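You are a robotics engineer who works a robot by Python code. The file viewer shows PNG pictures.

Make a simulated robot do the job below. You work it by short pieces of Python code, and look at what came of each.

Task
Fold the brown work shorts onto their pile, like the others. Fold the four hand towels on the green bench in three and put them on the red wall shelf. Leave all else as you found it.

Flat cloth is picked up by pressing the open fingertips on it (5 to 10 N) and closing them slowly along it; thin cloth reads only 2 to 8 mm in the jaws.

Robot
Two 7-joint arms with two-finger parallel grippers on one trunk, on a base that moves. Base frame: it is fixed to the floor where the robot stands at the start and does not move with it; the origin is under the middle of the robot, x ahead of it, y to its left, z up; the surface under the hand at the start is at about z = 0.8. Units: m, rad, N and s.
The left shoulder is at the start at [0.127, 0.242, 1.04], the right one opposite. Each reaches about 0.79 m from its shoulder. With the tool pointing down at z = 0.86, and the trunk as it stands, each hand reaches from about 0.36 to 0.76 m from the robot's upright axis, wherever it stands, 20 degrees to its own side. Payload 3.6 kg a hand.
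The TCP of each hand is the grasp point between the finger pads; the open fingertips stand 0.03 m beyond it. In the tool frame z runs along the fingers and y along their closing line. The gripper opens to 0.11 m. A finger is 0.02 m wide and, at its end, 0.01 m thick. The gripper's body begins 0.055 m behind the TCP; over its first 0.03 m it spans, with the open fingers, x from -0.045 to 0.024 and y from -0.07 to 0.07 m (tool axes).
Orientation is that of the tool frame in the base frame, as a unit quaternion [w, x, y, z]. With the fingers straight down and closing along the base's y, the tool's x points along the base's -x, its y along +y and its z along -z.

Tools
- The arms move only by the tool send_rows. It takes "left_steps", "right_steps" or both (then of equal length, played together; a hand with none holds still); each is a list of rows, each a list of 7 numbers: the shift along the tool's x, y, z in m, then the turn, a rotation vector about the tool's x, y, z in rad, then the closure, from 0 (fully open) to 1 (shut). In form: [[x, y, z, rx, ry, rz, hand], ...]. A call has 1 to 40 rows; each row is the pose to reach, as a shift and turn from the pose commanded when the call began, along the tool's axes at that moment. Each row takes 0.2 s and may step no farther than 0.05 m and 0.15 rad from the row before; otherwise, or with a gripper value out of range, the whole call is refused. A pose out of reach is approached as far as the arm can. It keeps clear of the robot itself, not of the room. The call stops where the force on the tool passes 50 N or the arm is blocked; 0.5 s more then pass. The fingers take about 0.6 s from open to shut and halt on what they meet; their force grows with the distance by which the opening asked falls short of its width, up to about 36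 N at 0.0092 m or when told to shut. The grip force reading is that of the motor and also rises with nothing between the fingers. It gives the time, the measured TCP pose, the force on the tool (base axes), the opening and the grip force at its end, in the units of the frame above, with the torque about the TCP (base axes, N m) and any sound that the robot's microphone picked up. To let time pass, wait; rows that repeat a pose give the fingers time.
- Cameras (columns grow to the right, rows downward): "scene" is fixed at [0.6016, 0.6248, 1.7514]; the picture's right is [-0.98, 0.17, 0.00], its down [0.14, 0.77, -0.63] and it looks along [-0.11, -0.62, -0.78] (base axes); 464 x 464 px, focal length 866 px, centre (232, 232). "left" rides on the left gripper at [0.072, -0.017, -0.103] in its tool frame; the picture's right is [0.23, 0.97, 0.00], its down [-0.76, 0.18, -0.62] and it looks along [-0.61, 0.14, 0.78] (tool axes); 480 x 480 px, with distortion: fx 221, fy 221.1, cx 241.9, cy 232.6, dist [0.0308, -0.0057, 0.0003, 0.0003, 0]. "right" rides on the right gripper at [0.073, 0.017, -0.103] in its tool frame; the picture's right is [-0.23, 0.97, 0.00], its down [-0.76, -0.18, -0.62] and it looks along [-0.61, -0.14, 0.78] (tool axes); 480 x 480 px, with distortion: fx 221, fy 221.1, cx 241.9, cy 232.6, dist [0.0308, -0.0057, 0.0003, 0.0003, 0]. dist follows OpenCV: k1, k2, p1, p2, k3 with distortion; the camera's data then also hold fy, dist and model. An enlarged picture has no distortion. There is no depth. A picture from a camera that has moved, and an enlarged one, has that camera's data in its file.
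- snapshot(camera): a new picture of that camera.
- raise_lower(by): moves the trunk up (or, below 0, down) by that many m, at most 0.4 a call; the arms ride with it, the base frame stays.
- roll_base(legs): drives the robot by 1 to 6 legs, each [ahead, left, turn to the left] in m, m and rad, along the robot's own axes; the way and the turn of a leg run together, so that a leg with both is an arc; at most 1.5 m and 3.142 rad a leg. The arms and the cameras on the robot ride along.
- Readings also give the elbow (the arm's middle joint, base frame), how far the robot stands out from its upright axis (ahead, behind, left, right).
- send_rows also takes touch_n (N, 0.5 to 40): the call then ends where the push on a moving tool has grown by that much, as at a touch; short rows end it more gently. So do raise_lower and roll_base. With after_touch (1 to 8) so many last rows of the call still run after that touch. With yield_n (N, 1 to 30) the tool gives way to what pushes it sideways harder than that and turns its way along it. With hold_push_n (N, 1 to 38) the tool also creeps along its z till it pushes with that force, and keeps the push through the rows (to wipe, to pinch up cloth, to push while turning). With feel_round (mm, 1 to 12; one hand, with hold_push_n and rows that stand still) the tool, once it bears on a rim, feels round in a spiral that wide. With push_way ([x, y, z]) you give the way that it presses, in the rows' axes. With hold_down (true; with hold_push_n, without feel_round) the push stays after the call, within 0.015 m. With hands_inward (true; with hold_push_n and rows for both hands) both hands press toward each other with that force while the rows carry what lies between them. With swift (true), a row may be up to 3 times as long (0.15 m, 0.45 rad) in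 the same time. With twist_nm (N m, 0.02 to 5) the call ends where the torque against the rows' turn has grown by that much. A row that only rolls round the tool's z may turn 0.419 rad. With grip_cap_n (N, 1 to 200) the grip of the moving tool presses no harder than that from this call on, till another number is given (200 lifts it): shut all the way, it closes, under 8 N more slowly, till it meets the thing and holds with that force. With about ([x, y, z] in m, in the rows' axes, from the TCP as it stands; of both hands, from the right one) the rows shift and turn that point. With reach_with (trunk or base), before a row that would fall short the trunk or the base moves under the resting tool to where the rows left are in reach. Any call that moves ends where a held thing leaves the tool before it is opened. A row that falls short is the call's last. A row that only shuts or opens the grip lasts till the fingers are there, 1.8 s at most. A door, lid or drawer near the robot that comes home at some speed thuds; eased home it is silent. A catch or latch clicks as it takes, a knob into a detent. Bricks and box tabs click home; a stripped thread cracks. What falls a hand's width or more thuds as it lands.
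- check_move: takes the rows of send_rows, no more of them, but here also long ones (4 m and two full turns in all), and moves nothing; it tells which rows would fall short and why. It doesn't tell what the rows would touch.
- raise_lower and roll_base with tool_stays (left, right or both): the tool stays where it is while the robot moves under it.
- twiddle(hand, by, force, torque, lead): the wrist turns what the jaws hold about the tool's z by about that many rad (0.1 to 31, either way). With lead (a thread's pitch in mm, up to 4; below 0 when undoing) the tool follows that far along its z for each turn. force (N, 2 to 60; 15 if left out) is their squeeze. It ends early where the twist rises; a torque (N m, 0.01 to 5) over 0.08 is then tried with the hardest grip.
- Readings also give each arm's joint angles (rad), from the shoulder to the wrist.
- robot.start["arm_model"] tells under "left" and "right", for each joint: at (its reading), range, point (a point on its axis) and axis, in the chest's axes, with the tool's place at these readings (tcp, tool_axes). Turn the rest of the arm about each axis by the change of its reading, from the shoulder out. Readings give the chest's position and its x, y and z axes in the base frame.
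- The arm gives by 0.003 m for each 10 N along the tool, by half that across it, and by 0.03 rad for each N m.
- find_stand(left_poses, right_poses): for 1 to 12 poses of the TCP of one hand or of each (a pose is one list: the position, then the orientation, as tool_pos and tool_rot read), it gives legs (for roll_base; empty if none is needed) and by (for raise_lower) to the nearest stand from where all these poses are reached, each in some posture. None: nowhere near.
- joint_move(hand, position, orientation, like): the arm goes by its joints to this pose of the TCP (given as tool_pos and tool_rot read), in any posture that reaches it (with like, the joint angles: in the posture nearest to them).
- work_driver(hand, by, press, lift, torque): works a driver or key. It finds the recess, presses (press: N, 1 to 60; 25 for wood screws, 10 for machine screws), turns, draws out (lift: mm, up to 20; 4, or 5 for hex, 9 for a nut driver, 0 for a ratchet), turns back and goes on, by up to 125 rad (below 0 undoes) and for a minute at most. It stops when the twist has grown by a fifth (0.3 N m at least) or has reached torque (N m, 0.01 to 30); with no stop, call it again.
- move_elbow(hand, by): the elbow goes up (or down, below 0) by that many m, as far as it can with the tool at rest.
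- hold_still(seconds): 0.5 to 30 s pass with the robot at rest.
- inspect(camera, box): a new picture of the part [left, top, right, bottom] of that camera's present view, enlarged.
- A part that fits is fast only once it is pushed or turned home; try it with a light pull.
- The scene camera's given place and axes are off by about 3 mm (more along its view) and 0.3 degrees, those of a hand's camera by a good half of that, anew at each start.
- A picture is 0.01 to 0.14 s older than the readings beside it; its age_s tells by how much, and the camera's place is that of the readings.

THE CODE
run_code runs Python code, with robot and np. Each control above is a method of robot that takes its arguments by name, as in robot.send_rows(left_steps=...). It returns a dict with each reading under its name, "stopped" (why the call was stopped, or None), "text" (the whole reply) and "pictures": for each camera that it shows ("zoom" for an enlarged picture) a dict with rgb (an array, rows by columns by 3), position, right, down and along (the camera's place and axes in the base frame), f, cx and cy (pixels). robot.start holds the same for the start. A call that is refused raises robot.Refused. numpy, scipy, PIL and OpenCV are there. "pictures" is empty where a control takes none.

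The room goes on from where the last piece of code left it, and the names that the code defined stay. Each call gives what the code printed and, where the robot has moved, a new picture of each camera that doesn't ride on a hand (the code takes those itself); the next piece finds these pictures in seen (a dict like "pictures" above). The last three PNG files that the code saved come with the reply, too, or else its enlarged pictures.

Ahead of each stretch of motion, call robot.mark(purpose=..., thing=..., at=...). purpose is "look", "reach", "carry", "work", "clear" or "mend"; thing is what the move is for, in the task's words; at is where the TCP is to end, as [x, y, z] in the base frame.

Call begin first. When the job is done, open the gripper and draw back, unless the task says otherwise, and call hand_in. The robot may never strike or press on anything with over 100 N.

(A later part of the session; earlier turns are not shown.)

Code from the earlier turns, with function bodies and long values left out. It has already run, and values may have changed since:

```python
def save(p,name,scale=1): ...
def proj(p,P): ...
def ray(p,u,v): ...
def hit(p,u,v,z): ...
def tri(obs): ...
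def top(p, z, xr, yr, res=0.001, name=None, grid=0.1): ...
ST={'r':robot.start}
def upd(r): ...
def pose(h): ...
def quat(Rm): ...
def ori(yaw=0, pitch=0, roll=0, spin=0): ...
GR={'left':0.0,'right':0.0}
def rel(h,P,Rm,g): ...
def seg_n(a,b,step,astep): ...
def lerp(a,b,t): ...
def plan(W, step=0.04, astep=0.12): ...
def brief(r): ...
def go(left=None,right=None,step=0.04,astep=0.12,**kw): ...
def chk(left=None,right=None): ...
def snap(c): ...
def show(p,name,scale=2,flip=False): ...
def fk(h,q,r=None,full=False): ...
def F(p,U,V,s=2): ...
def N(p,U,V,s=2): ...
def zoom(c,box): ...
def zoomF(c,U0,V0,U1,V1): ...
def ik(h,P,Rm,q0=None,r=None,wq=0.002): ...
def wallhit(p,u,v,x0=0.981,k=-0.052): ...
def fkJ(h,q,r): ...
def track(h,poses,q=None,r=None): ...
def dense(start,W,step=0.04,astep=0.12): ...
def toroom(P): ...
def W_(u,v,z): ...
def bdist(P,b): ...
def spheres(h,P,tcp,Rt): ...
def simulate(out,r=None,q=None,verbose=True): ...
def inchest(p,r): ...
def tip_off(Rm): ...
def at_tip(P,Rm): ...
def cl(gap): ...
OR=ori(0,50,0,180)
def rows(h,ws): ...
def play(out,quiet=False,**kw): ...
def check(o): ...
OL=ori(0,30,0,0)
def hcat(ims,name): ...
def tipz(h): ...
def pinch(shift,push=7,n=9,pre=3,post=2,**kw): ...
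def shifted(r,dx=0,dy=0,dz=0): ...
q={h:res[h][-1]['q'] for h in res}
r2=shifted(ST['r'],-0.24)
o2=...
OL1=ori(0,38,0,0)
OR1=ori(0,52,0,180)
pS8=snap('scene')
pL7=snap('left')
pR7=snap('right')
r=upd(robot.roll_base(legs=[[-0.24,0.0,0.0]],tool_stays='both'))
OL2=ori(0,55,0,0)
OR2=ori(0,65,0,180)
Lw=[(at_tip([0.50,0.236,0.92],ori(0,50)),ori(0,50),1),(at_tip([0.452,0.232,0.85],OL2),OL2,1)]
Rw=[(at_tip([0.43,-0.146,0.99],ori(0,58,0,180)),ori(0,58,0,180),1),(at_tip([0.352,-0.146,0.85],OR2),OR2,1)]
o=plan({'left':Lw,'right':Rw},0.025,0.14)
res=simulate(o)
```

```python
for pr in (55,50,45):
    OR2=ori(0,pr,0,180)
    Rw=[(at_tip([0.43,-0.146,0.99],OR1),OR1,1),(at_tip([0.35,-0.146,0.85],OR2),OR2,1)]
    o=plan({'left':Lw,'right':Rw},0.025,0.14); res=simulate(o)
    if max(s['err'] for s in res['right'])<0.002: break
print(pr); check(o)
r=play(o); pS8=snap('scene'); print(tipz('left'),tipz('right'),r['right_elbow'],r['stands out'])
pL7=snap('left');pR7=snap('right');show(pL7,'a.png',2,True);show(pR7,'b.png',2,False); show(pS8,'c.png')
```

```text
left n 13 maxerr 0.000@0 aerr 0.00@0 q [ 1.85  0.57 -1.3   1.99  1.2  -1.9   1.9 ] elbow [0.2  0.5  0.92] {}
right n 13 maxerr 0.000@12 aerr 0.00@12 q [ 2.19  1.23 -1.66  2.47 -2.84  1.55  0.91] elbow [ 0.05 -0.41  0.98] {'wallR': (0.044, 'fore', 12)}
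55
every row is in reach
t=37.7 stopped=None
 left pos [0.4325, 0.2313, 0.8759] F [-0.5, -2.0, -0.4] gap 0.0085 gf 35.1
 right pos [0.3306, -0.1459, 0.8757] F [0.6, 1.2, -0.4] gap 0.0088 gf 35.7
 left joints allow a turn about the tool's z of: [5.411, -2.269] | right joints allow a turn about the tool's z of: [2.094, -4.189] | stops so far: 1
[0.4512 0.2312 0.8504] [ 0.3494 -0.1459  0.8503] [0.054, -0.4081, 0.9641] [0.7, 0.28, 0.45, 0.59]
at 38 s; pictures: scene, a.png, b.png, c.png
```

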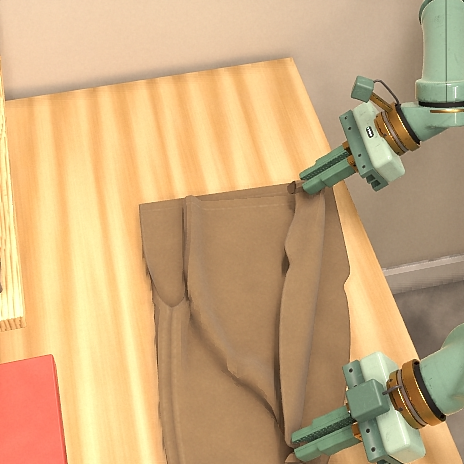

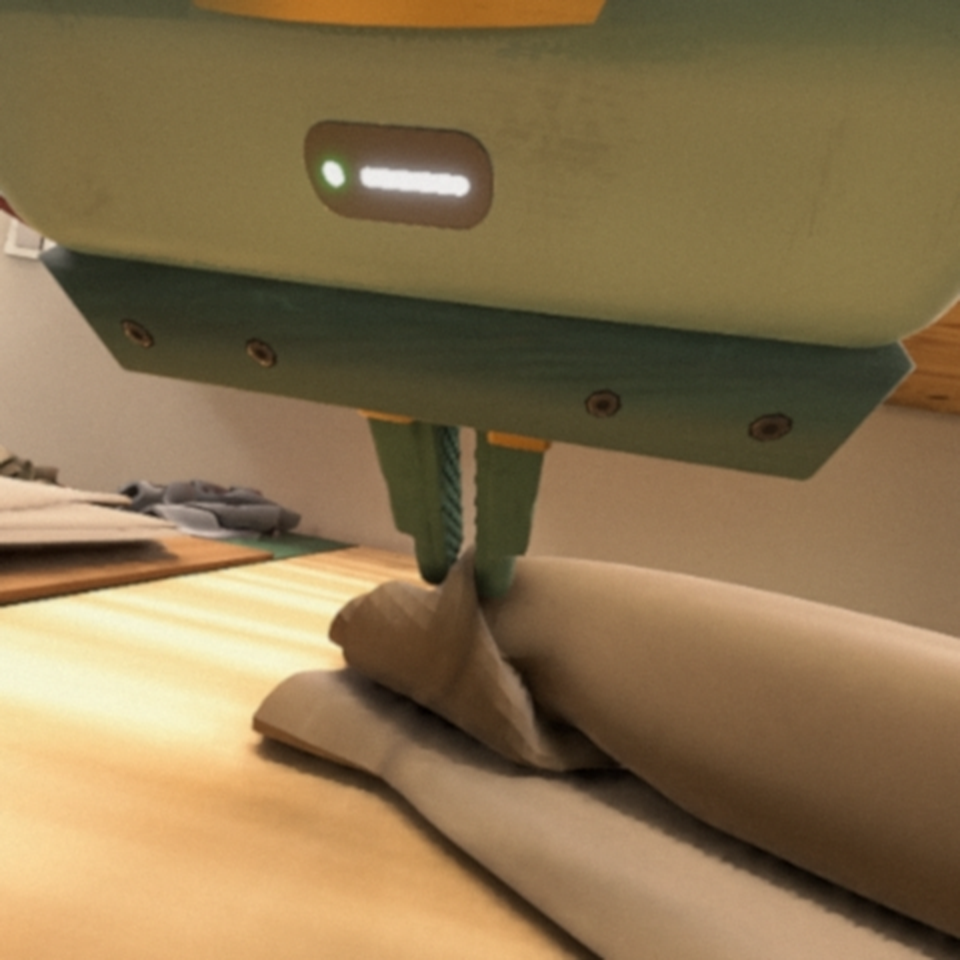

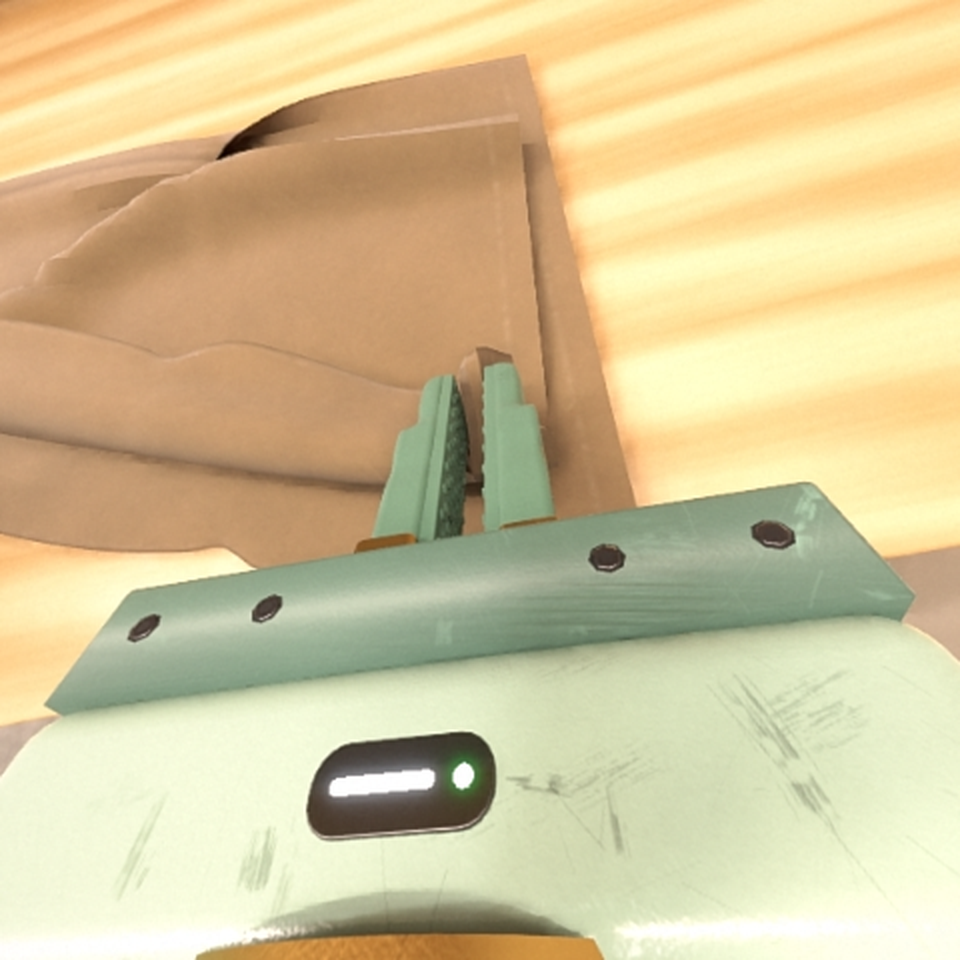

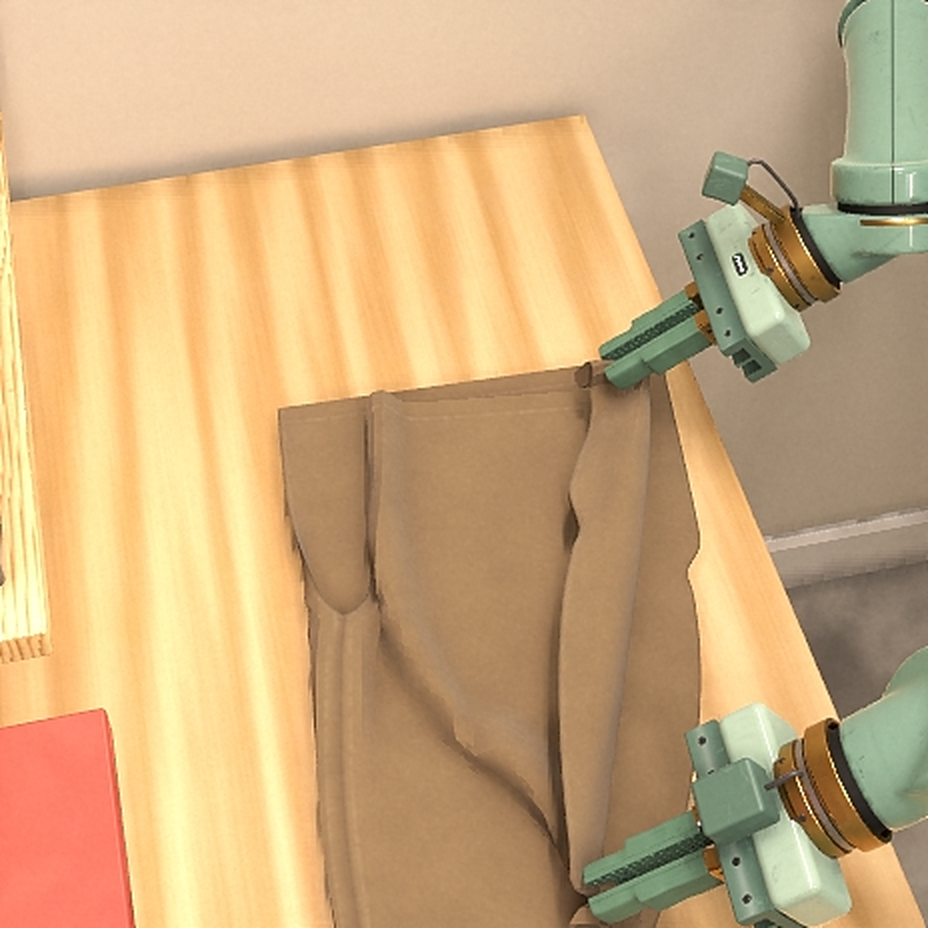

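```python
top(pS8,0.812,(0.25,0.8),(-0.3,0.3),0.001,'c.png',0.05)
robot.mark(purpose='mend',thing='brown work shorts, bring the fold back to the centre line',at=[0.49,0.23,0.88])
OL2=ori(0,55); OR2=ori(0,62,0,180)
Lw=[(at_tip([0.53,0.234,0.93],OL2),OL2,1),(at_tip([0.615,0.236,0.955],OL2),OL2,1)]
Rw=[(at_tip([0.45,-0.148,0.99],OR2),OR2,1),(at_tip([0.61,-0.15,1.045],OR2),OR2,1)]
o=plan({'left':Lw,'right':Rw},0.03,0.14); res=simulate(o)
r=play(o); pS8=snap('scene'); show(pS8,'a.png'); pR7=snap('right');show(pR7,'b.png',2,False)
```

```text
left n 12 maxerr 0.000@11 aerr 0.00@11 q [ 2.06  0.24 -1.18  1.05  1.18 -1.48  1.2 ] elbow [0.23 0.41 0.99] {}
right n 12 maxerr 0.000@11 aerr 0.00@11 q [ 2.26  0.58 -1.33  1.14 -2.47  1.28  0.25] elbow [ 0.19 -0.27  1.03] {'wallR': (0.047, 'fore', 0)}
t=41.2 stopped=None
 left pos [0.596, 0.2363, 0.9818] F [0.0, -2.5, -0.1] gap 0.0075 gf 30.9
 right pos [0.5883, -0.1499, 1.0682] F [0.8, 2.0, -1.0] gap 0.0088 gf 36.2
 left joints allow a turn about the tool's z of: [4.189, -2.443] | right joints allow a turn about the tool's z of: [2.967, -3.491] | stops so far: 1
at 43 s; pictures: scene, c.png, a.png, b.png
```

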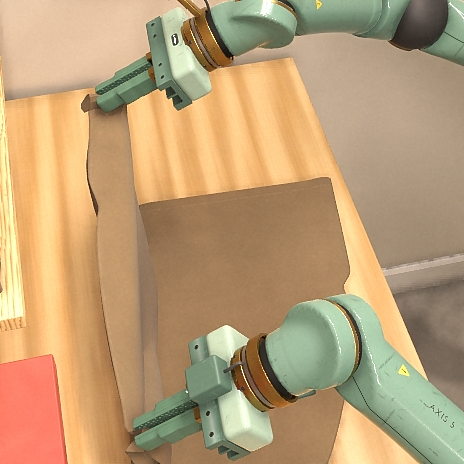

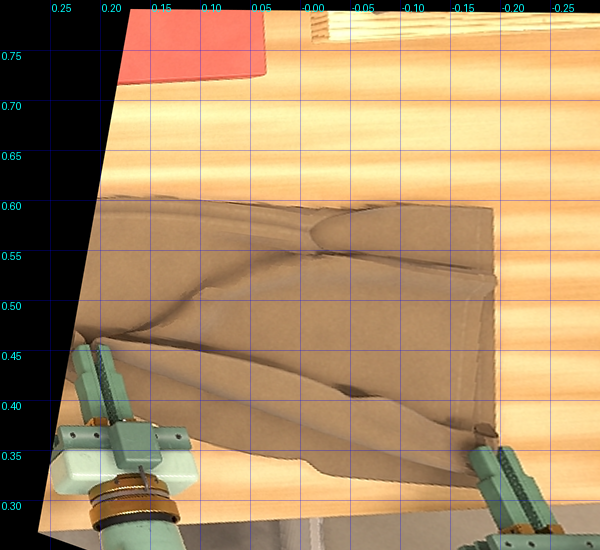

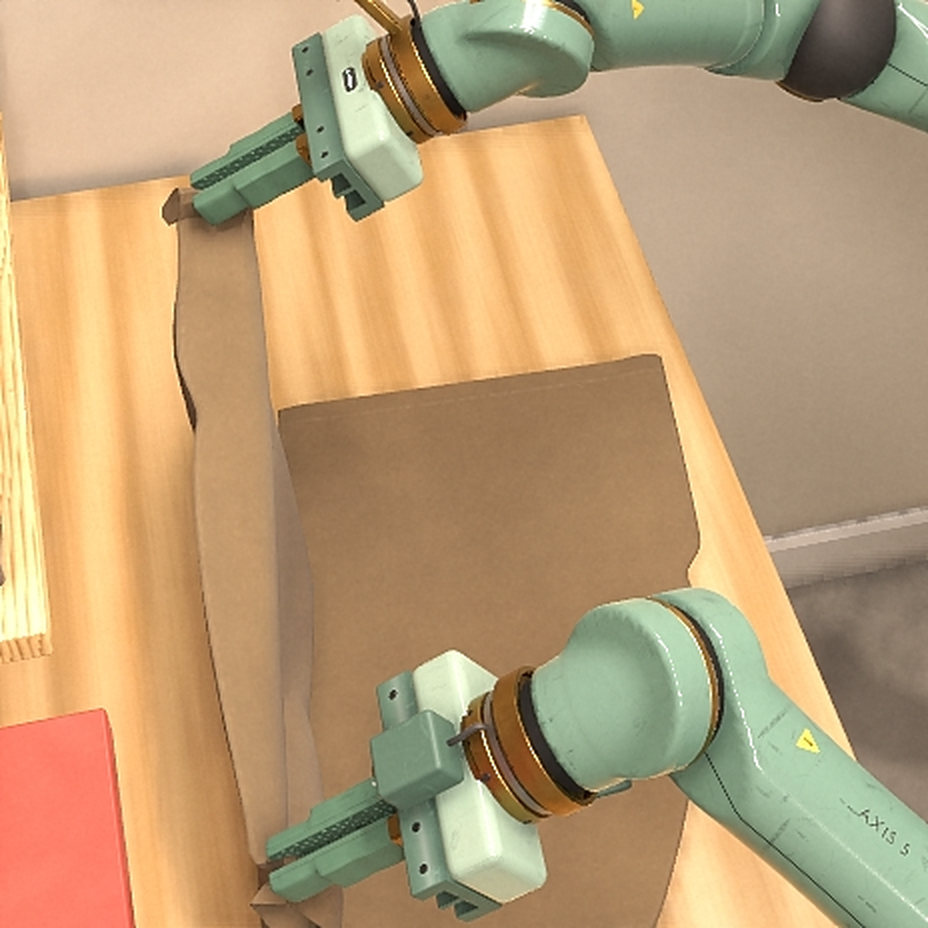

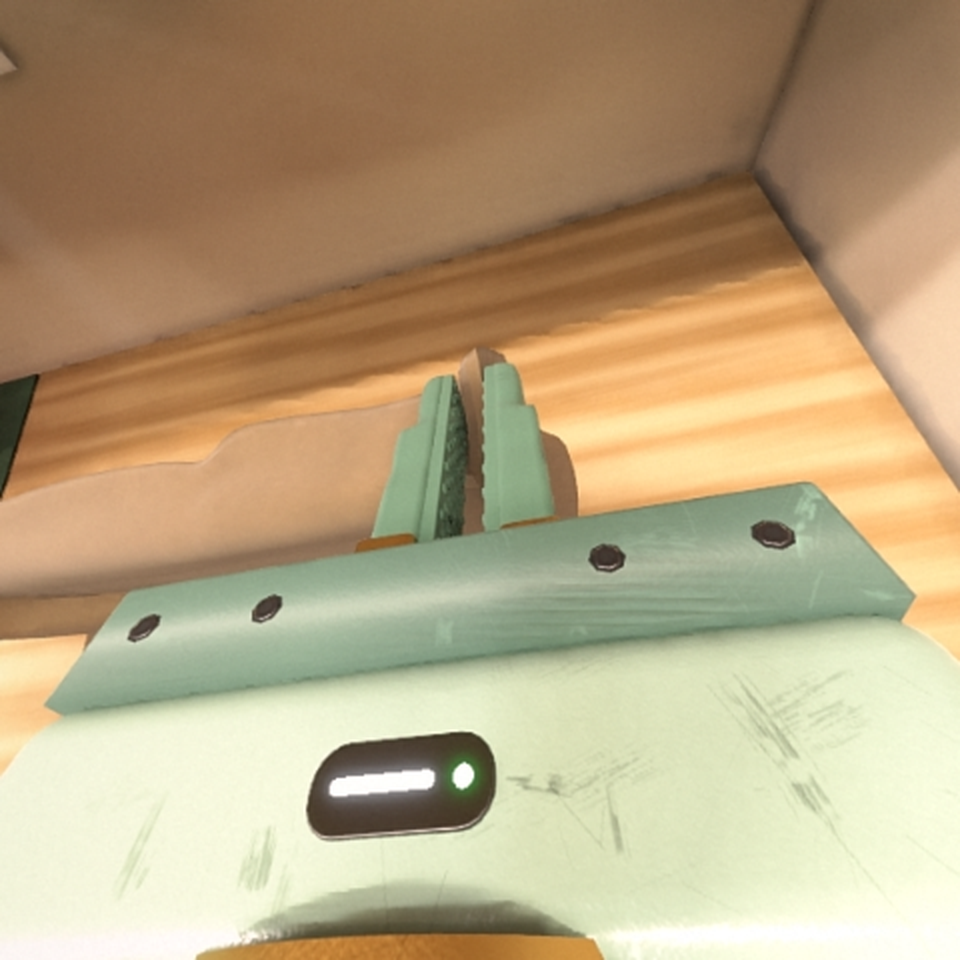

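```python
robot.mark(purpose='work',thing='brown work shorts, fold leg onto leg',at=[0.475,0.232,0.88])
OR2=ori(0,66,0,180)
Lw=[(at_tip([0.60,0.235,0.935],OL2),OL2,1),(at_tip([0.545,0.234,0.905],OL2),OL2,1),(at_tip([0.492,0.233,0.855],OL2),OL2,1)]
Rw=[(at_tip([0.585,-0.149,1.005],OR2),OR2,1),(at_tip([0.49,-0.148,0.945],OR2),OR2,1),(at_tip([0.412,-0.147,0.855],OR2),OR2,1)]
o=plan({'left':Lw,'right':Rw},0.025,0.14); res=simulate(o)
r=play(o); pS8=snap('scene'); show(pS8,'a.png'); pR7=snap('right');show(pR7,'b.png',2,False);top(pS8,0.812,(0.25,0.8),(-0.3,0.3),0.001,'c.png',0.05)
```

```text
left n 12 maxerr 0.000@2 aerr 0.00@11 q [ 1.83  0.52 -1.25  1.82  1.14 -1.79  1.74] elbow [0.21 0.49 0.92] {}
right n 12 maxerr 0.017@11 aerr 0.08@11 q [ 2.73  1.06 -2.32  2.3  -2.84  1.18  1.28] elbow [ 0.06 -0.39  1.06] {}
t=45.8 stopped=None
 left pos [0.4938, 0.2335, 0.8998] F [0.2, -1.6, -0.3] gap 0.0071 gf 30.6
 right pos [0.4232, -0.1479, 0.9173] F [0.7, 0.2, -0.3] gap 0.0088 gf 35.8
 right hand out of reach, approached as far as the arm can: row 10 (row 10: joint 5 at its end (1 is at the shoulder); short by 0.006 m and 0.0 rad) | left joints allow a turn about the tool's z of: [4.887, -2.269] | right joints allow a turn about the tool's z of: [1.745, -4.538] | stops so far: 1
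at 46 s; pictures: scene, a.png, b.png, c.png
```

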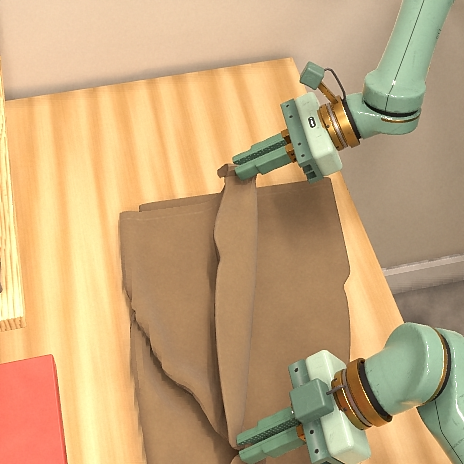

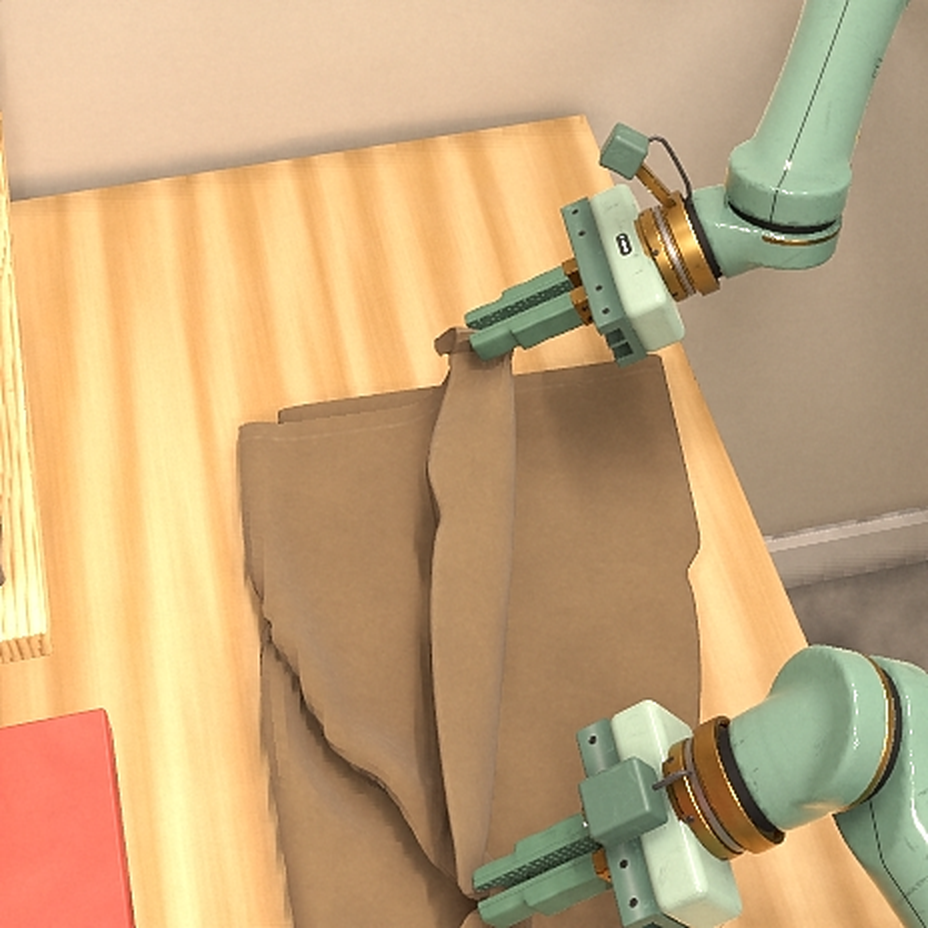

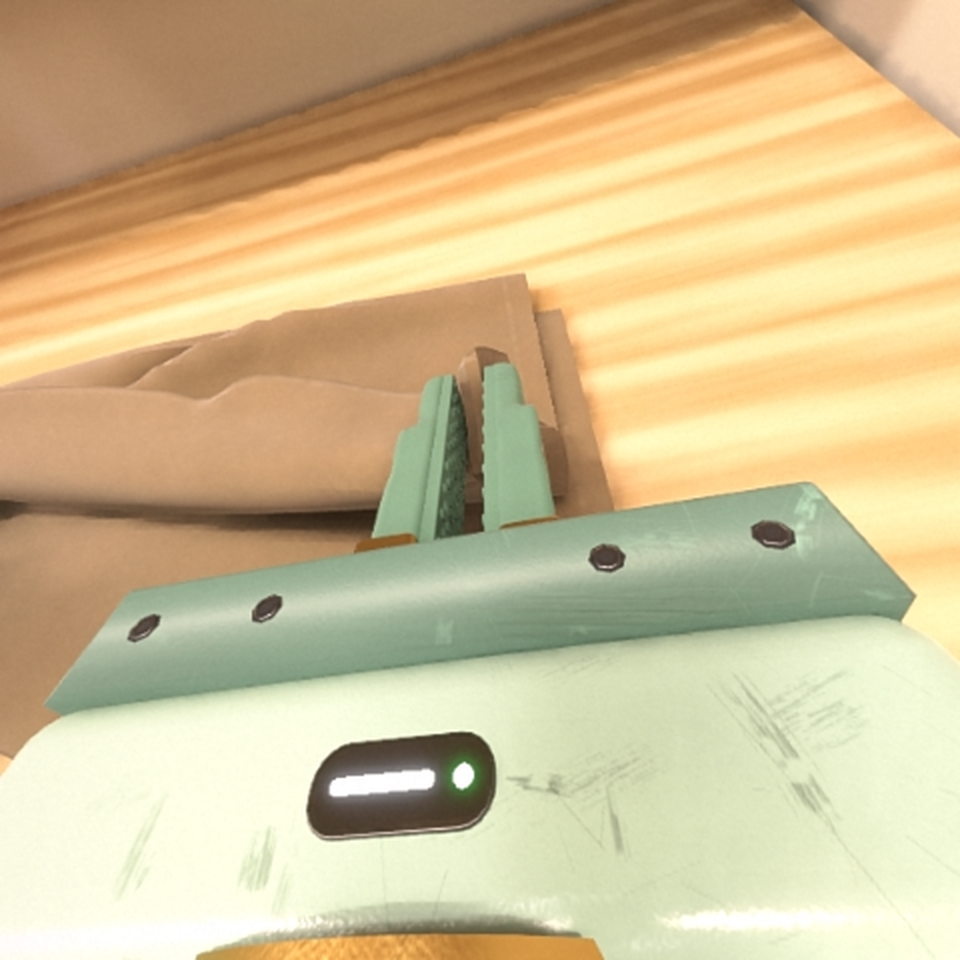

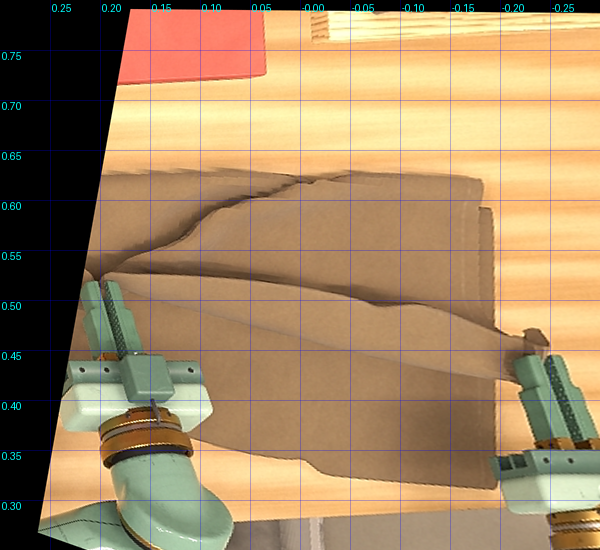

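```python
GR['left']=GR['right']=1.0
def run(left=None,right=None,step=0.04,astep=0.13,force=False,minclear=0.005,ignore=(),**kw):
    W={}
    if left is not None: W['left']=left
    if right is not None: W['right']=right
    o=plan(W,step,astep); res=simulate(o)
    bad=any(s['err']>0.004 or s['aerr']>0.03 for h in res for s in res[h])
    if bad and not force:
        print('NOT RUN: falls short'); check(o); return None
    return play(o,**kw)
OR2=ori(0,55,0,180)
r=run(left=[(at_tip([0.492,0.236,0.855],OL2),OL2,1)],right=[(at_tip([0.405,-0.149,0.855],OR2),OR2,1)],step=0.02)
pS8=snap('scene'); show(pS8,'a.png'); pL7=snap('left');show(pL7,'b.png',2,True);top(pS8,0.812,(0.25,0.8),(-0.3,0.3),0.001,'c.png',0.05)
```

```text
left n 3 maxerr 0.000@0 aerr 0.00@2 q [ 1.84  0.53 -1.27  1.82  1.14 -1.77  1.74] elbow [0.2  0.49 0.92] {}
right n 3 maxerr 0.000@0 aerr 0.00@2 q [ 2.73  1.03 -2.31  2.26 -2.67  1.17  1.2 ] elbow [ 0.07 -0.38  1.06] {}
t=47.2 stopped=None
 left pos [0.4726, 0.2359, 0.8808] F [-0.7, -3.1, -0.2] gap 0.0075 gf 31.1
 right pos [0.3862, -0.1489, 0.8796] F [1.2, 1.8, -0.3] gap 0.0088 gf 35.8
 left joints allow a turn about the tool's z of: [5.236, -2.269] | right joints allow a turn about the tool's z of: [2.269, -4.363] | stops so far: 1
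at 47 s; pictures: scene, a.png, b.png, c.png
```

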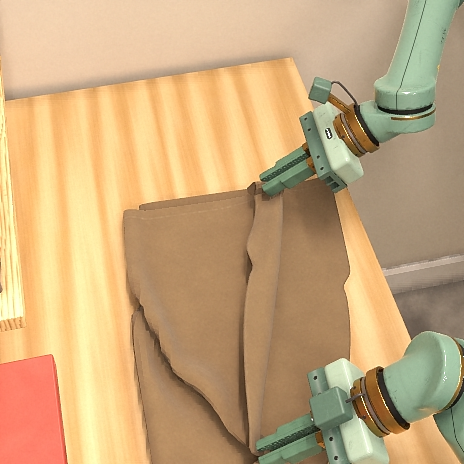

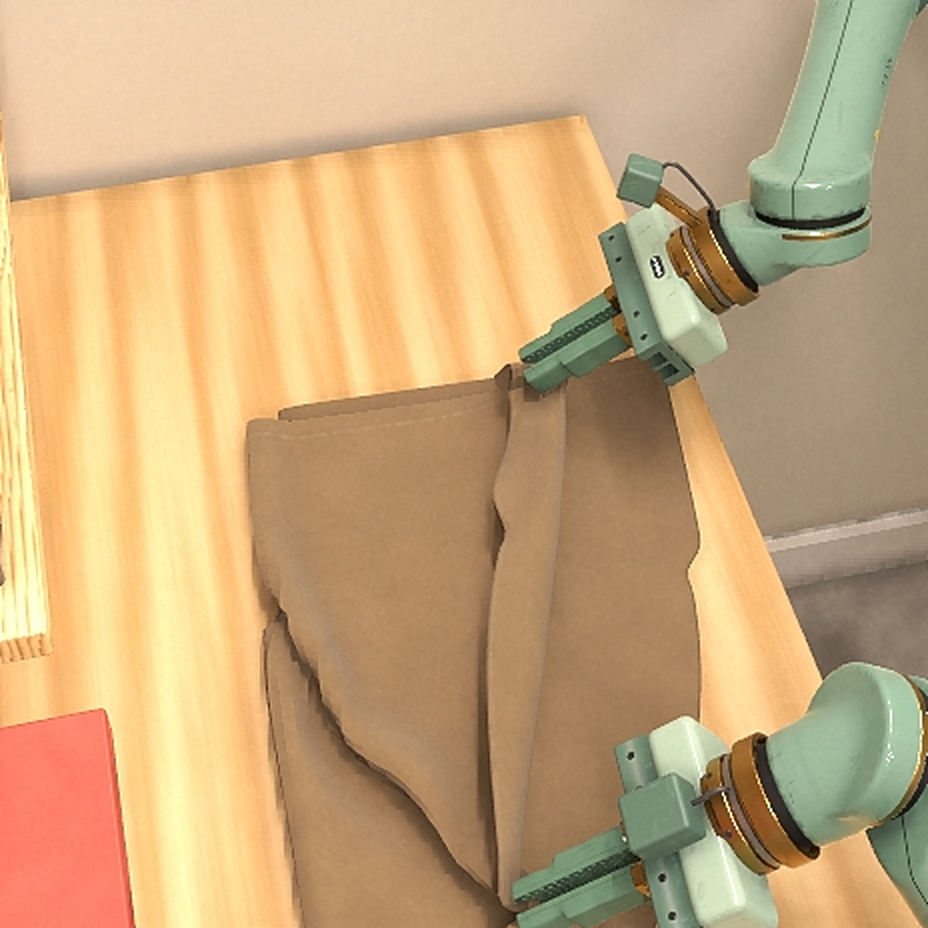

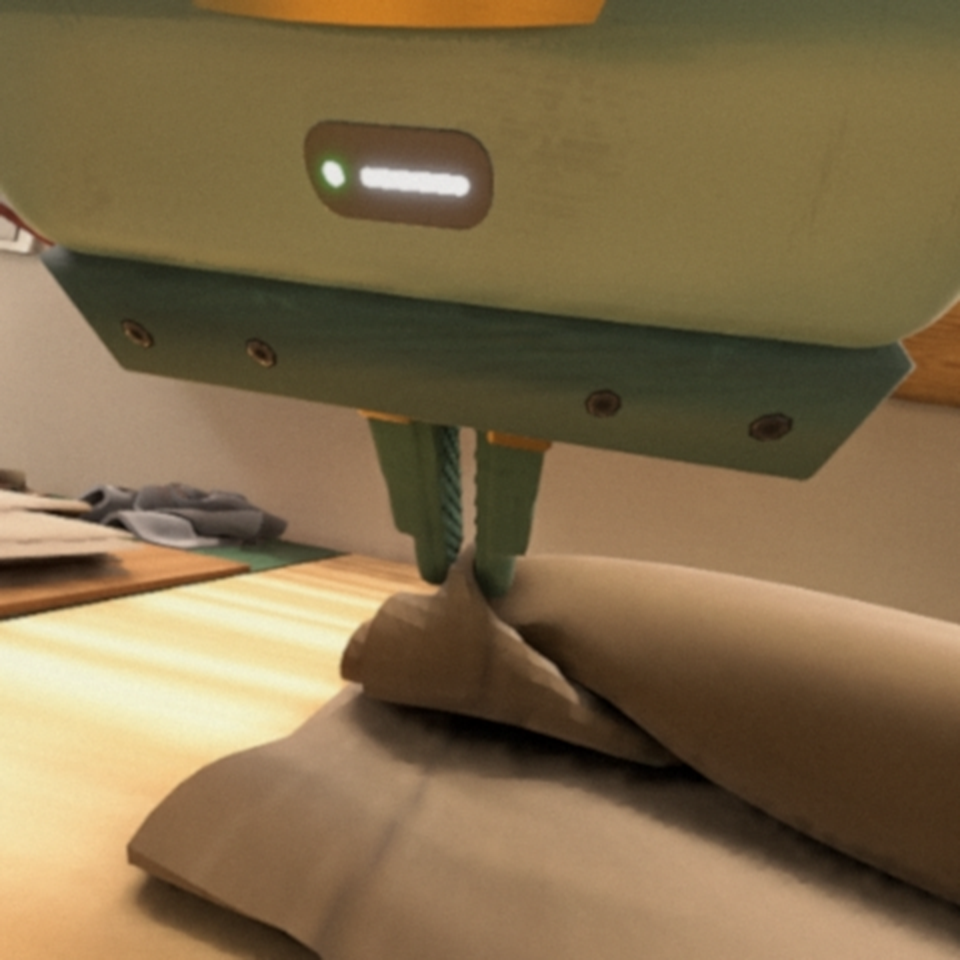

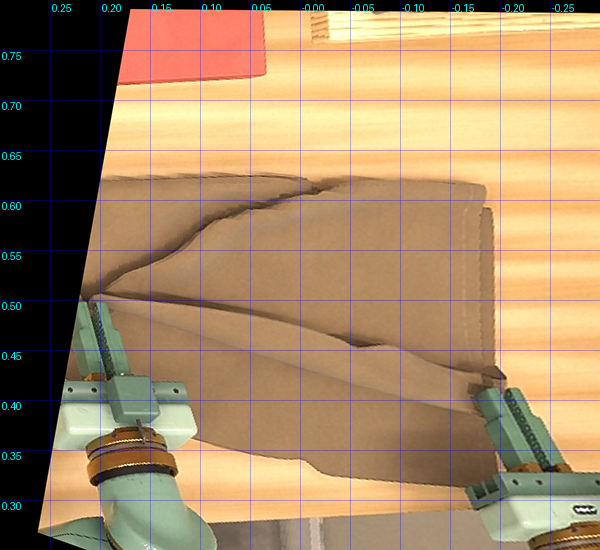

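```python
OR2=ori(0,52,0,180)
r=run(left=[(at_tip([0.482,0.236,0.857],OL2),OL2,1)],right=[(at_tip([0.383,-0.150,0.857],OR2),OR2,1)],step=0.02,quiet=True)
robot.mark(purpose='clear',thing='brown work shorts',at=[0.43,0.27,0.96])
r=run(left=[(at_tip([0.480,0.238,0.862],OL2),OL2,0.85),(at_tip([0.474,0.242,0.875],OL2),OL2,0.6),(at_tip([0.45,0.28,0.94],ori(0,40)),ori(0,40),0.4)],
      right=[(at_tip([0.381,-0.152,0.862],OR2),OR2,0.85),(at_tip([0.376,-0.155,0.875],OR2),OR2,0.6),(at_tip([0.36,-0.15,0.95],ori(0,35,0,180)),ori(0,35,0,180),0.4)],step=0.025)
pS8=snap('scene'); show(pS8,'a.png'); pL7=snap('left');show(pL7,'b.png',2,True);top(pS8,0.812,(0.25,0.8),(-0.3,0.3),0.001,'c.png',0.05)
```

```text
left n 2 maxerr 0.000@1 aerr 0.00@1 q [ 1.85  0.54 -1.27  1.86  1.17 -1.81  1.77] elbow [0.2  0.5  0.92] {}
right n 2 maxerr 0.000@0 aerr 0.00@0 q [ 2.62  1.12 -2.11  2.31 -2.62  1.32  1.02] elbow [ 0.06 -0.39  1.04] {}
left n 6 maxerr 0.000@0 aerr 0.00@0 q [ 2.09  0.59 -1.18  1.74  1.79 -2.06  1.72] elbow [0.2  0.51 0.99] {}
right n 6 maxerr 0.000@0 aerr 0.00@0 q [ 2.86  0.99 -2.    2.03 -2.    1.57  0.54] elbow [ 0.06 -0.37  1.09] {}
t=50.7 stopped=None
 left pos [0.4387, 0.2807, 0.9696] F [-0.2, -0.9, 0.2] gap 0.066 gf 0.1
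 right pos [0.3525, -0.1507, 0.9801] F [0.5, -0.1, 0.0] gap 0.0663 gf 0.0
 left joints allow a turn about the tool's z of: [4.887, -1.222] | right joints allow a turn about the tool's z of: [2.967, -3.491] | stops so far: 1
at 51 s; pictures: scene, a.png, b.png, c.png
```

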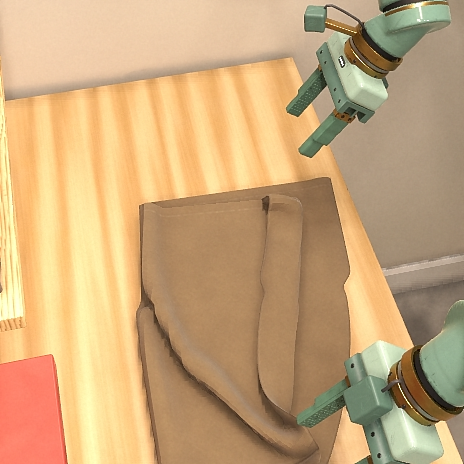

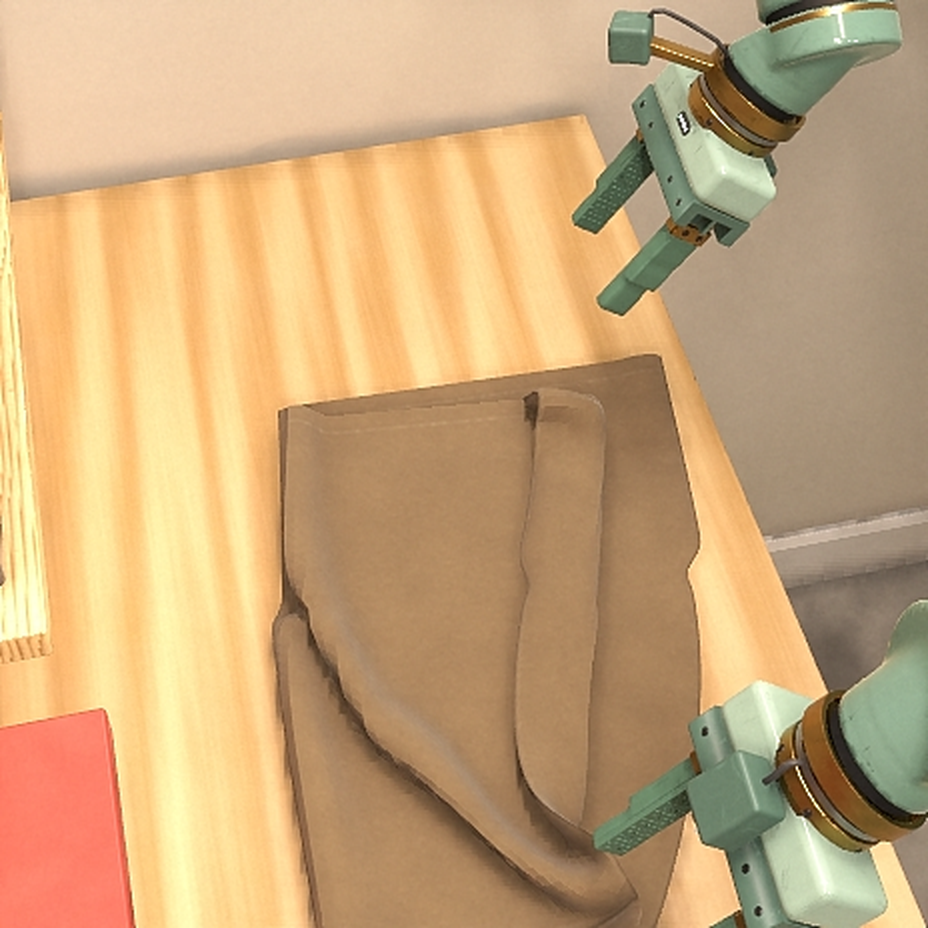

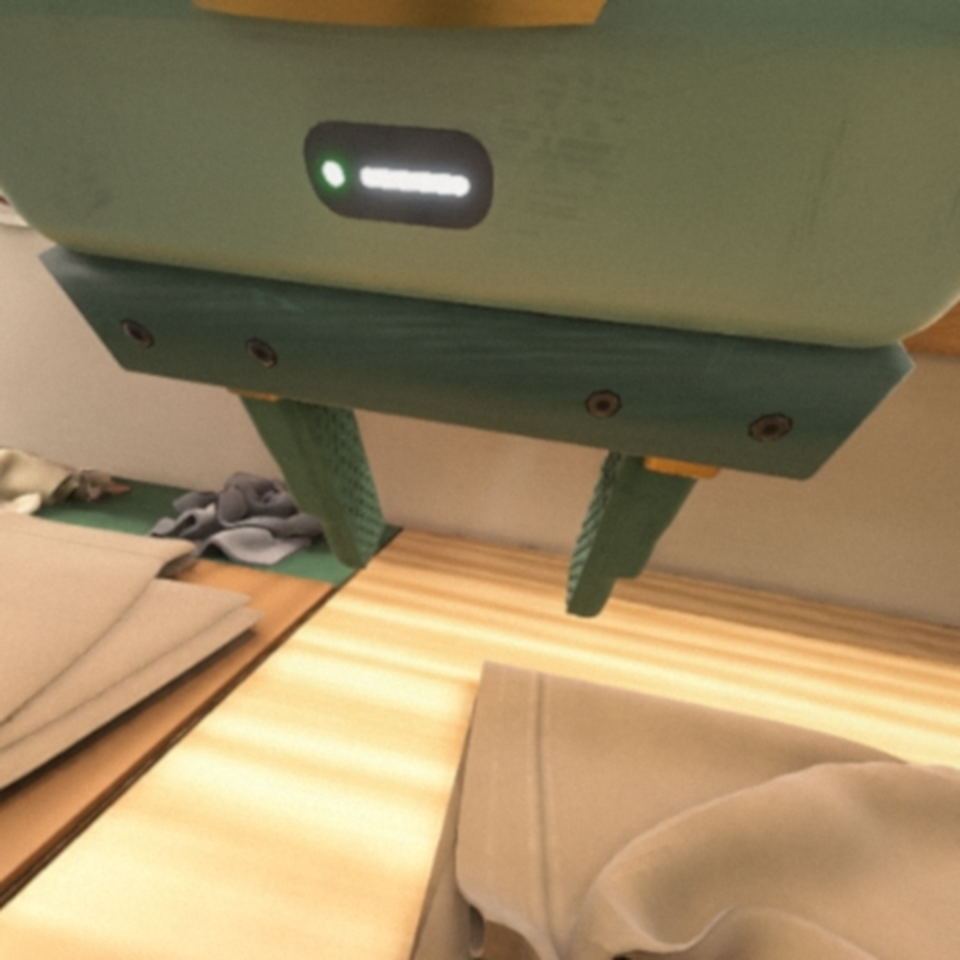

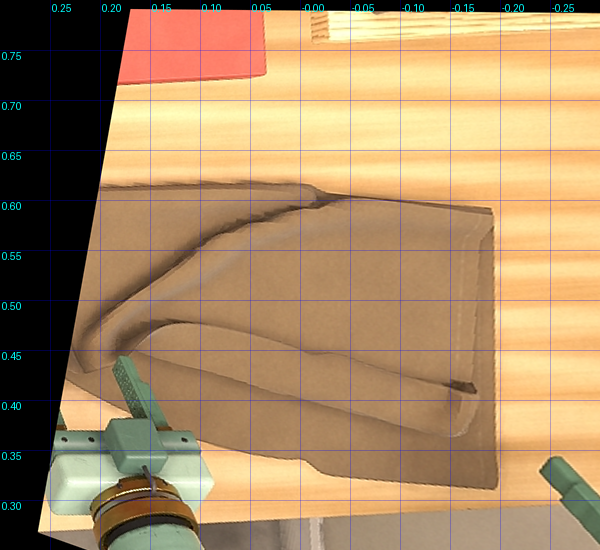

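```python
robot.mark(purpose='reach',thing='brown work shorts, waistband',at=[0.595,0.28,0.84])
r=upd(robot.raise_lower(by=0.10)); print(r['chest position'],r['chest axes'][0])
pL9=snap('left')
r=upd(robot.roll_base(legs=[[0.17,0.14,0.0]])); brief(r); print(r['robot x, y, heading'],r['chest position'])
OLg=ori(0,0,0,180); ORg=ori(0,25,0,180)
Lw=[([0.56,0.40,0.99],ori(0,20,0,90),0.4),([0.56,0.33,0.93],ori(0,8,0,170),0.4)]
Rw=[([0.44,0.08,1.03],ori(0,30,0,180),0.4),([0.39,0.20,0.96],ORg,0.4)]
o=plan({'left':Lw,'right':Rw},0.04,0.14); res=simulate(o); check(o)
show(pL9,'a.png',2,True); top(pL9,0.815,(0.35,0.8),(0.0,0.5),0.0006,'b.png',0.05)
```

```text
[-0.1393, 0.1185, 1.062] [0.9593, 0.001, -0.2825]
t=56.1 stopped=None
 left pos [0.6118, 0.417, 1.0695] F [0.1, -0.6, 0.3] gap 0.066 gf 0.0
 right pos [0.5241, -0.0145, 1.0801] F [0.3, 0.0, 0.0] gap 0.0663 gf 0.1
 stops so far: 1
[-0.0691, 0.2582, -0.003] [0.032, 0.2563, 1.0622]
left n 23 maxerr 0.000@22 aerr 0.00@0 q [ 1.7   0.22 -1.1   1.29  2.05 -2.36 -1.14] elbow [0.36 0.54 1.02] {}
right n 23 maxerr 0.000@12 aerr 0.00@16 q [ 2.04  0.42 -1.48  2.19 -2.48  2.09  1.03] elbow [ 0.34 -0.09  1.11] {}
every row is in reach
at 56 s; pictures: scene, a.png, b.png
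```

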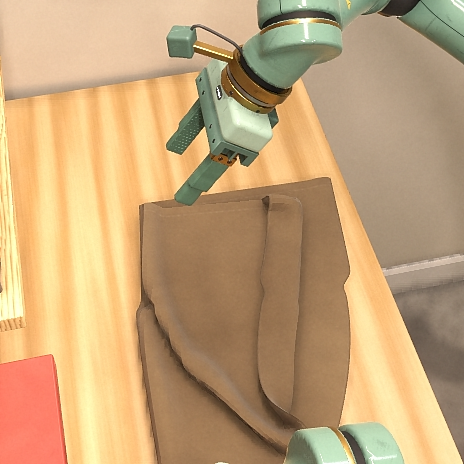

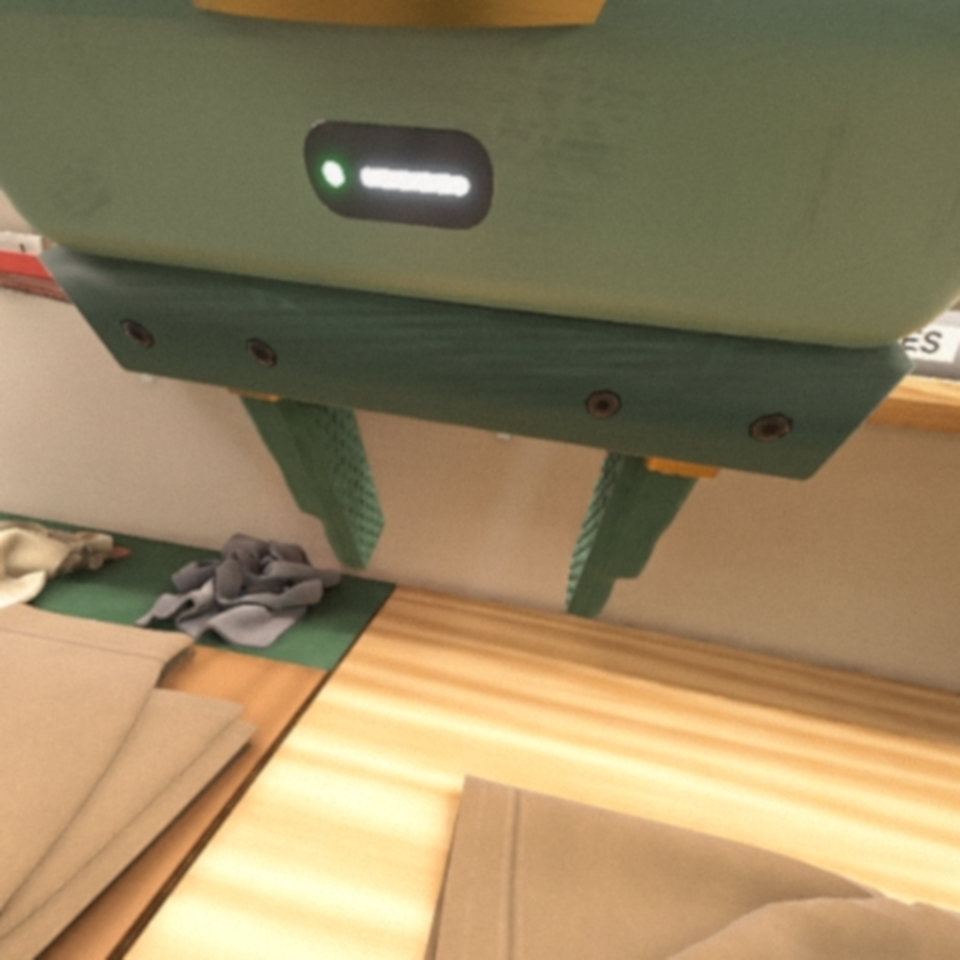

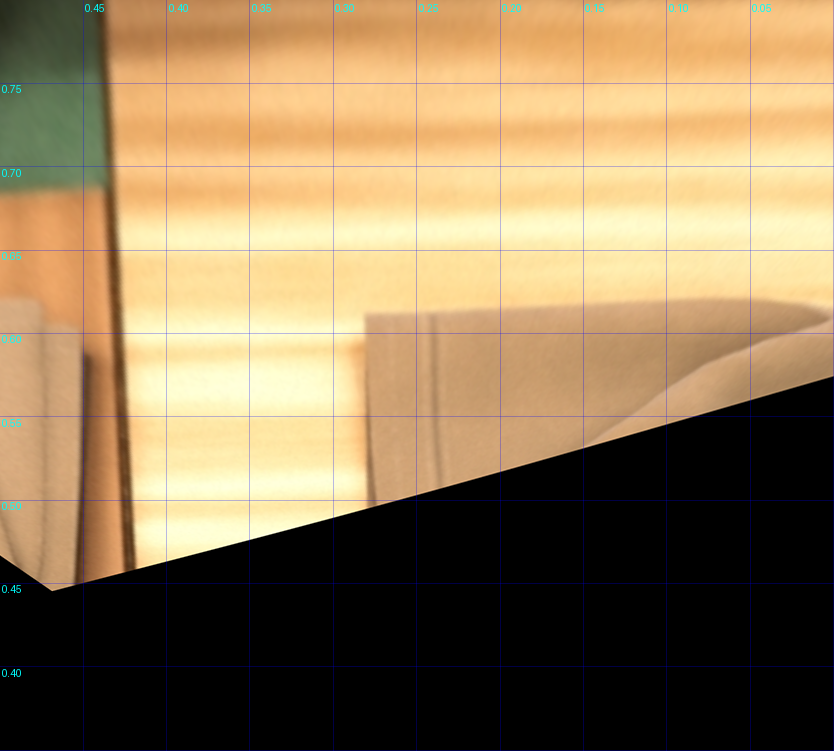

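```python
r=play(o)
pL9=snap('left');pR9=snap('right');show(pL9,'a.png',2,False);show(pR9,'b.png',2,False)
hcat([top(pL9,0.815,(0.35,0.7),(0.1,0.4),0.0006,None,0.05),top(pR9,0.815,(0.35,0.7),(0.1,0.4),0.0006,None,0.05)],'c.png')
```

```text
t=61.1 stopped=None
 left pos [0.5606, 0.3296, 0.9302] F [-0.1, 0.1, 0.4] gap 0.066 gf 0.1
 right pos [0.39, 0.1997, 0.9601] F [0.8, -0.4, 0.3] gap 0.0663 gf 0.1
 left joints allow a turn about the tool's z of: [2.094, -4.887] | right joints allow a turn about the tool's z of: [2.269, -4.363] | stops so far: 1
at 61 s; pictures: scene, a.png, b.png, c.png
```

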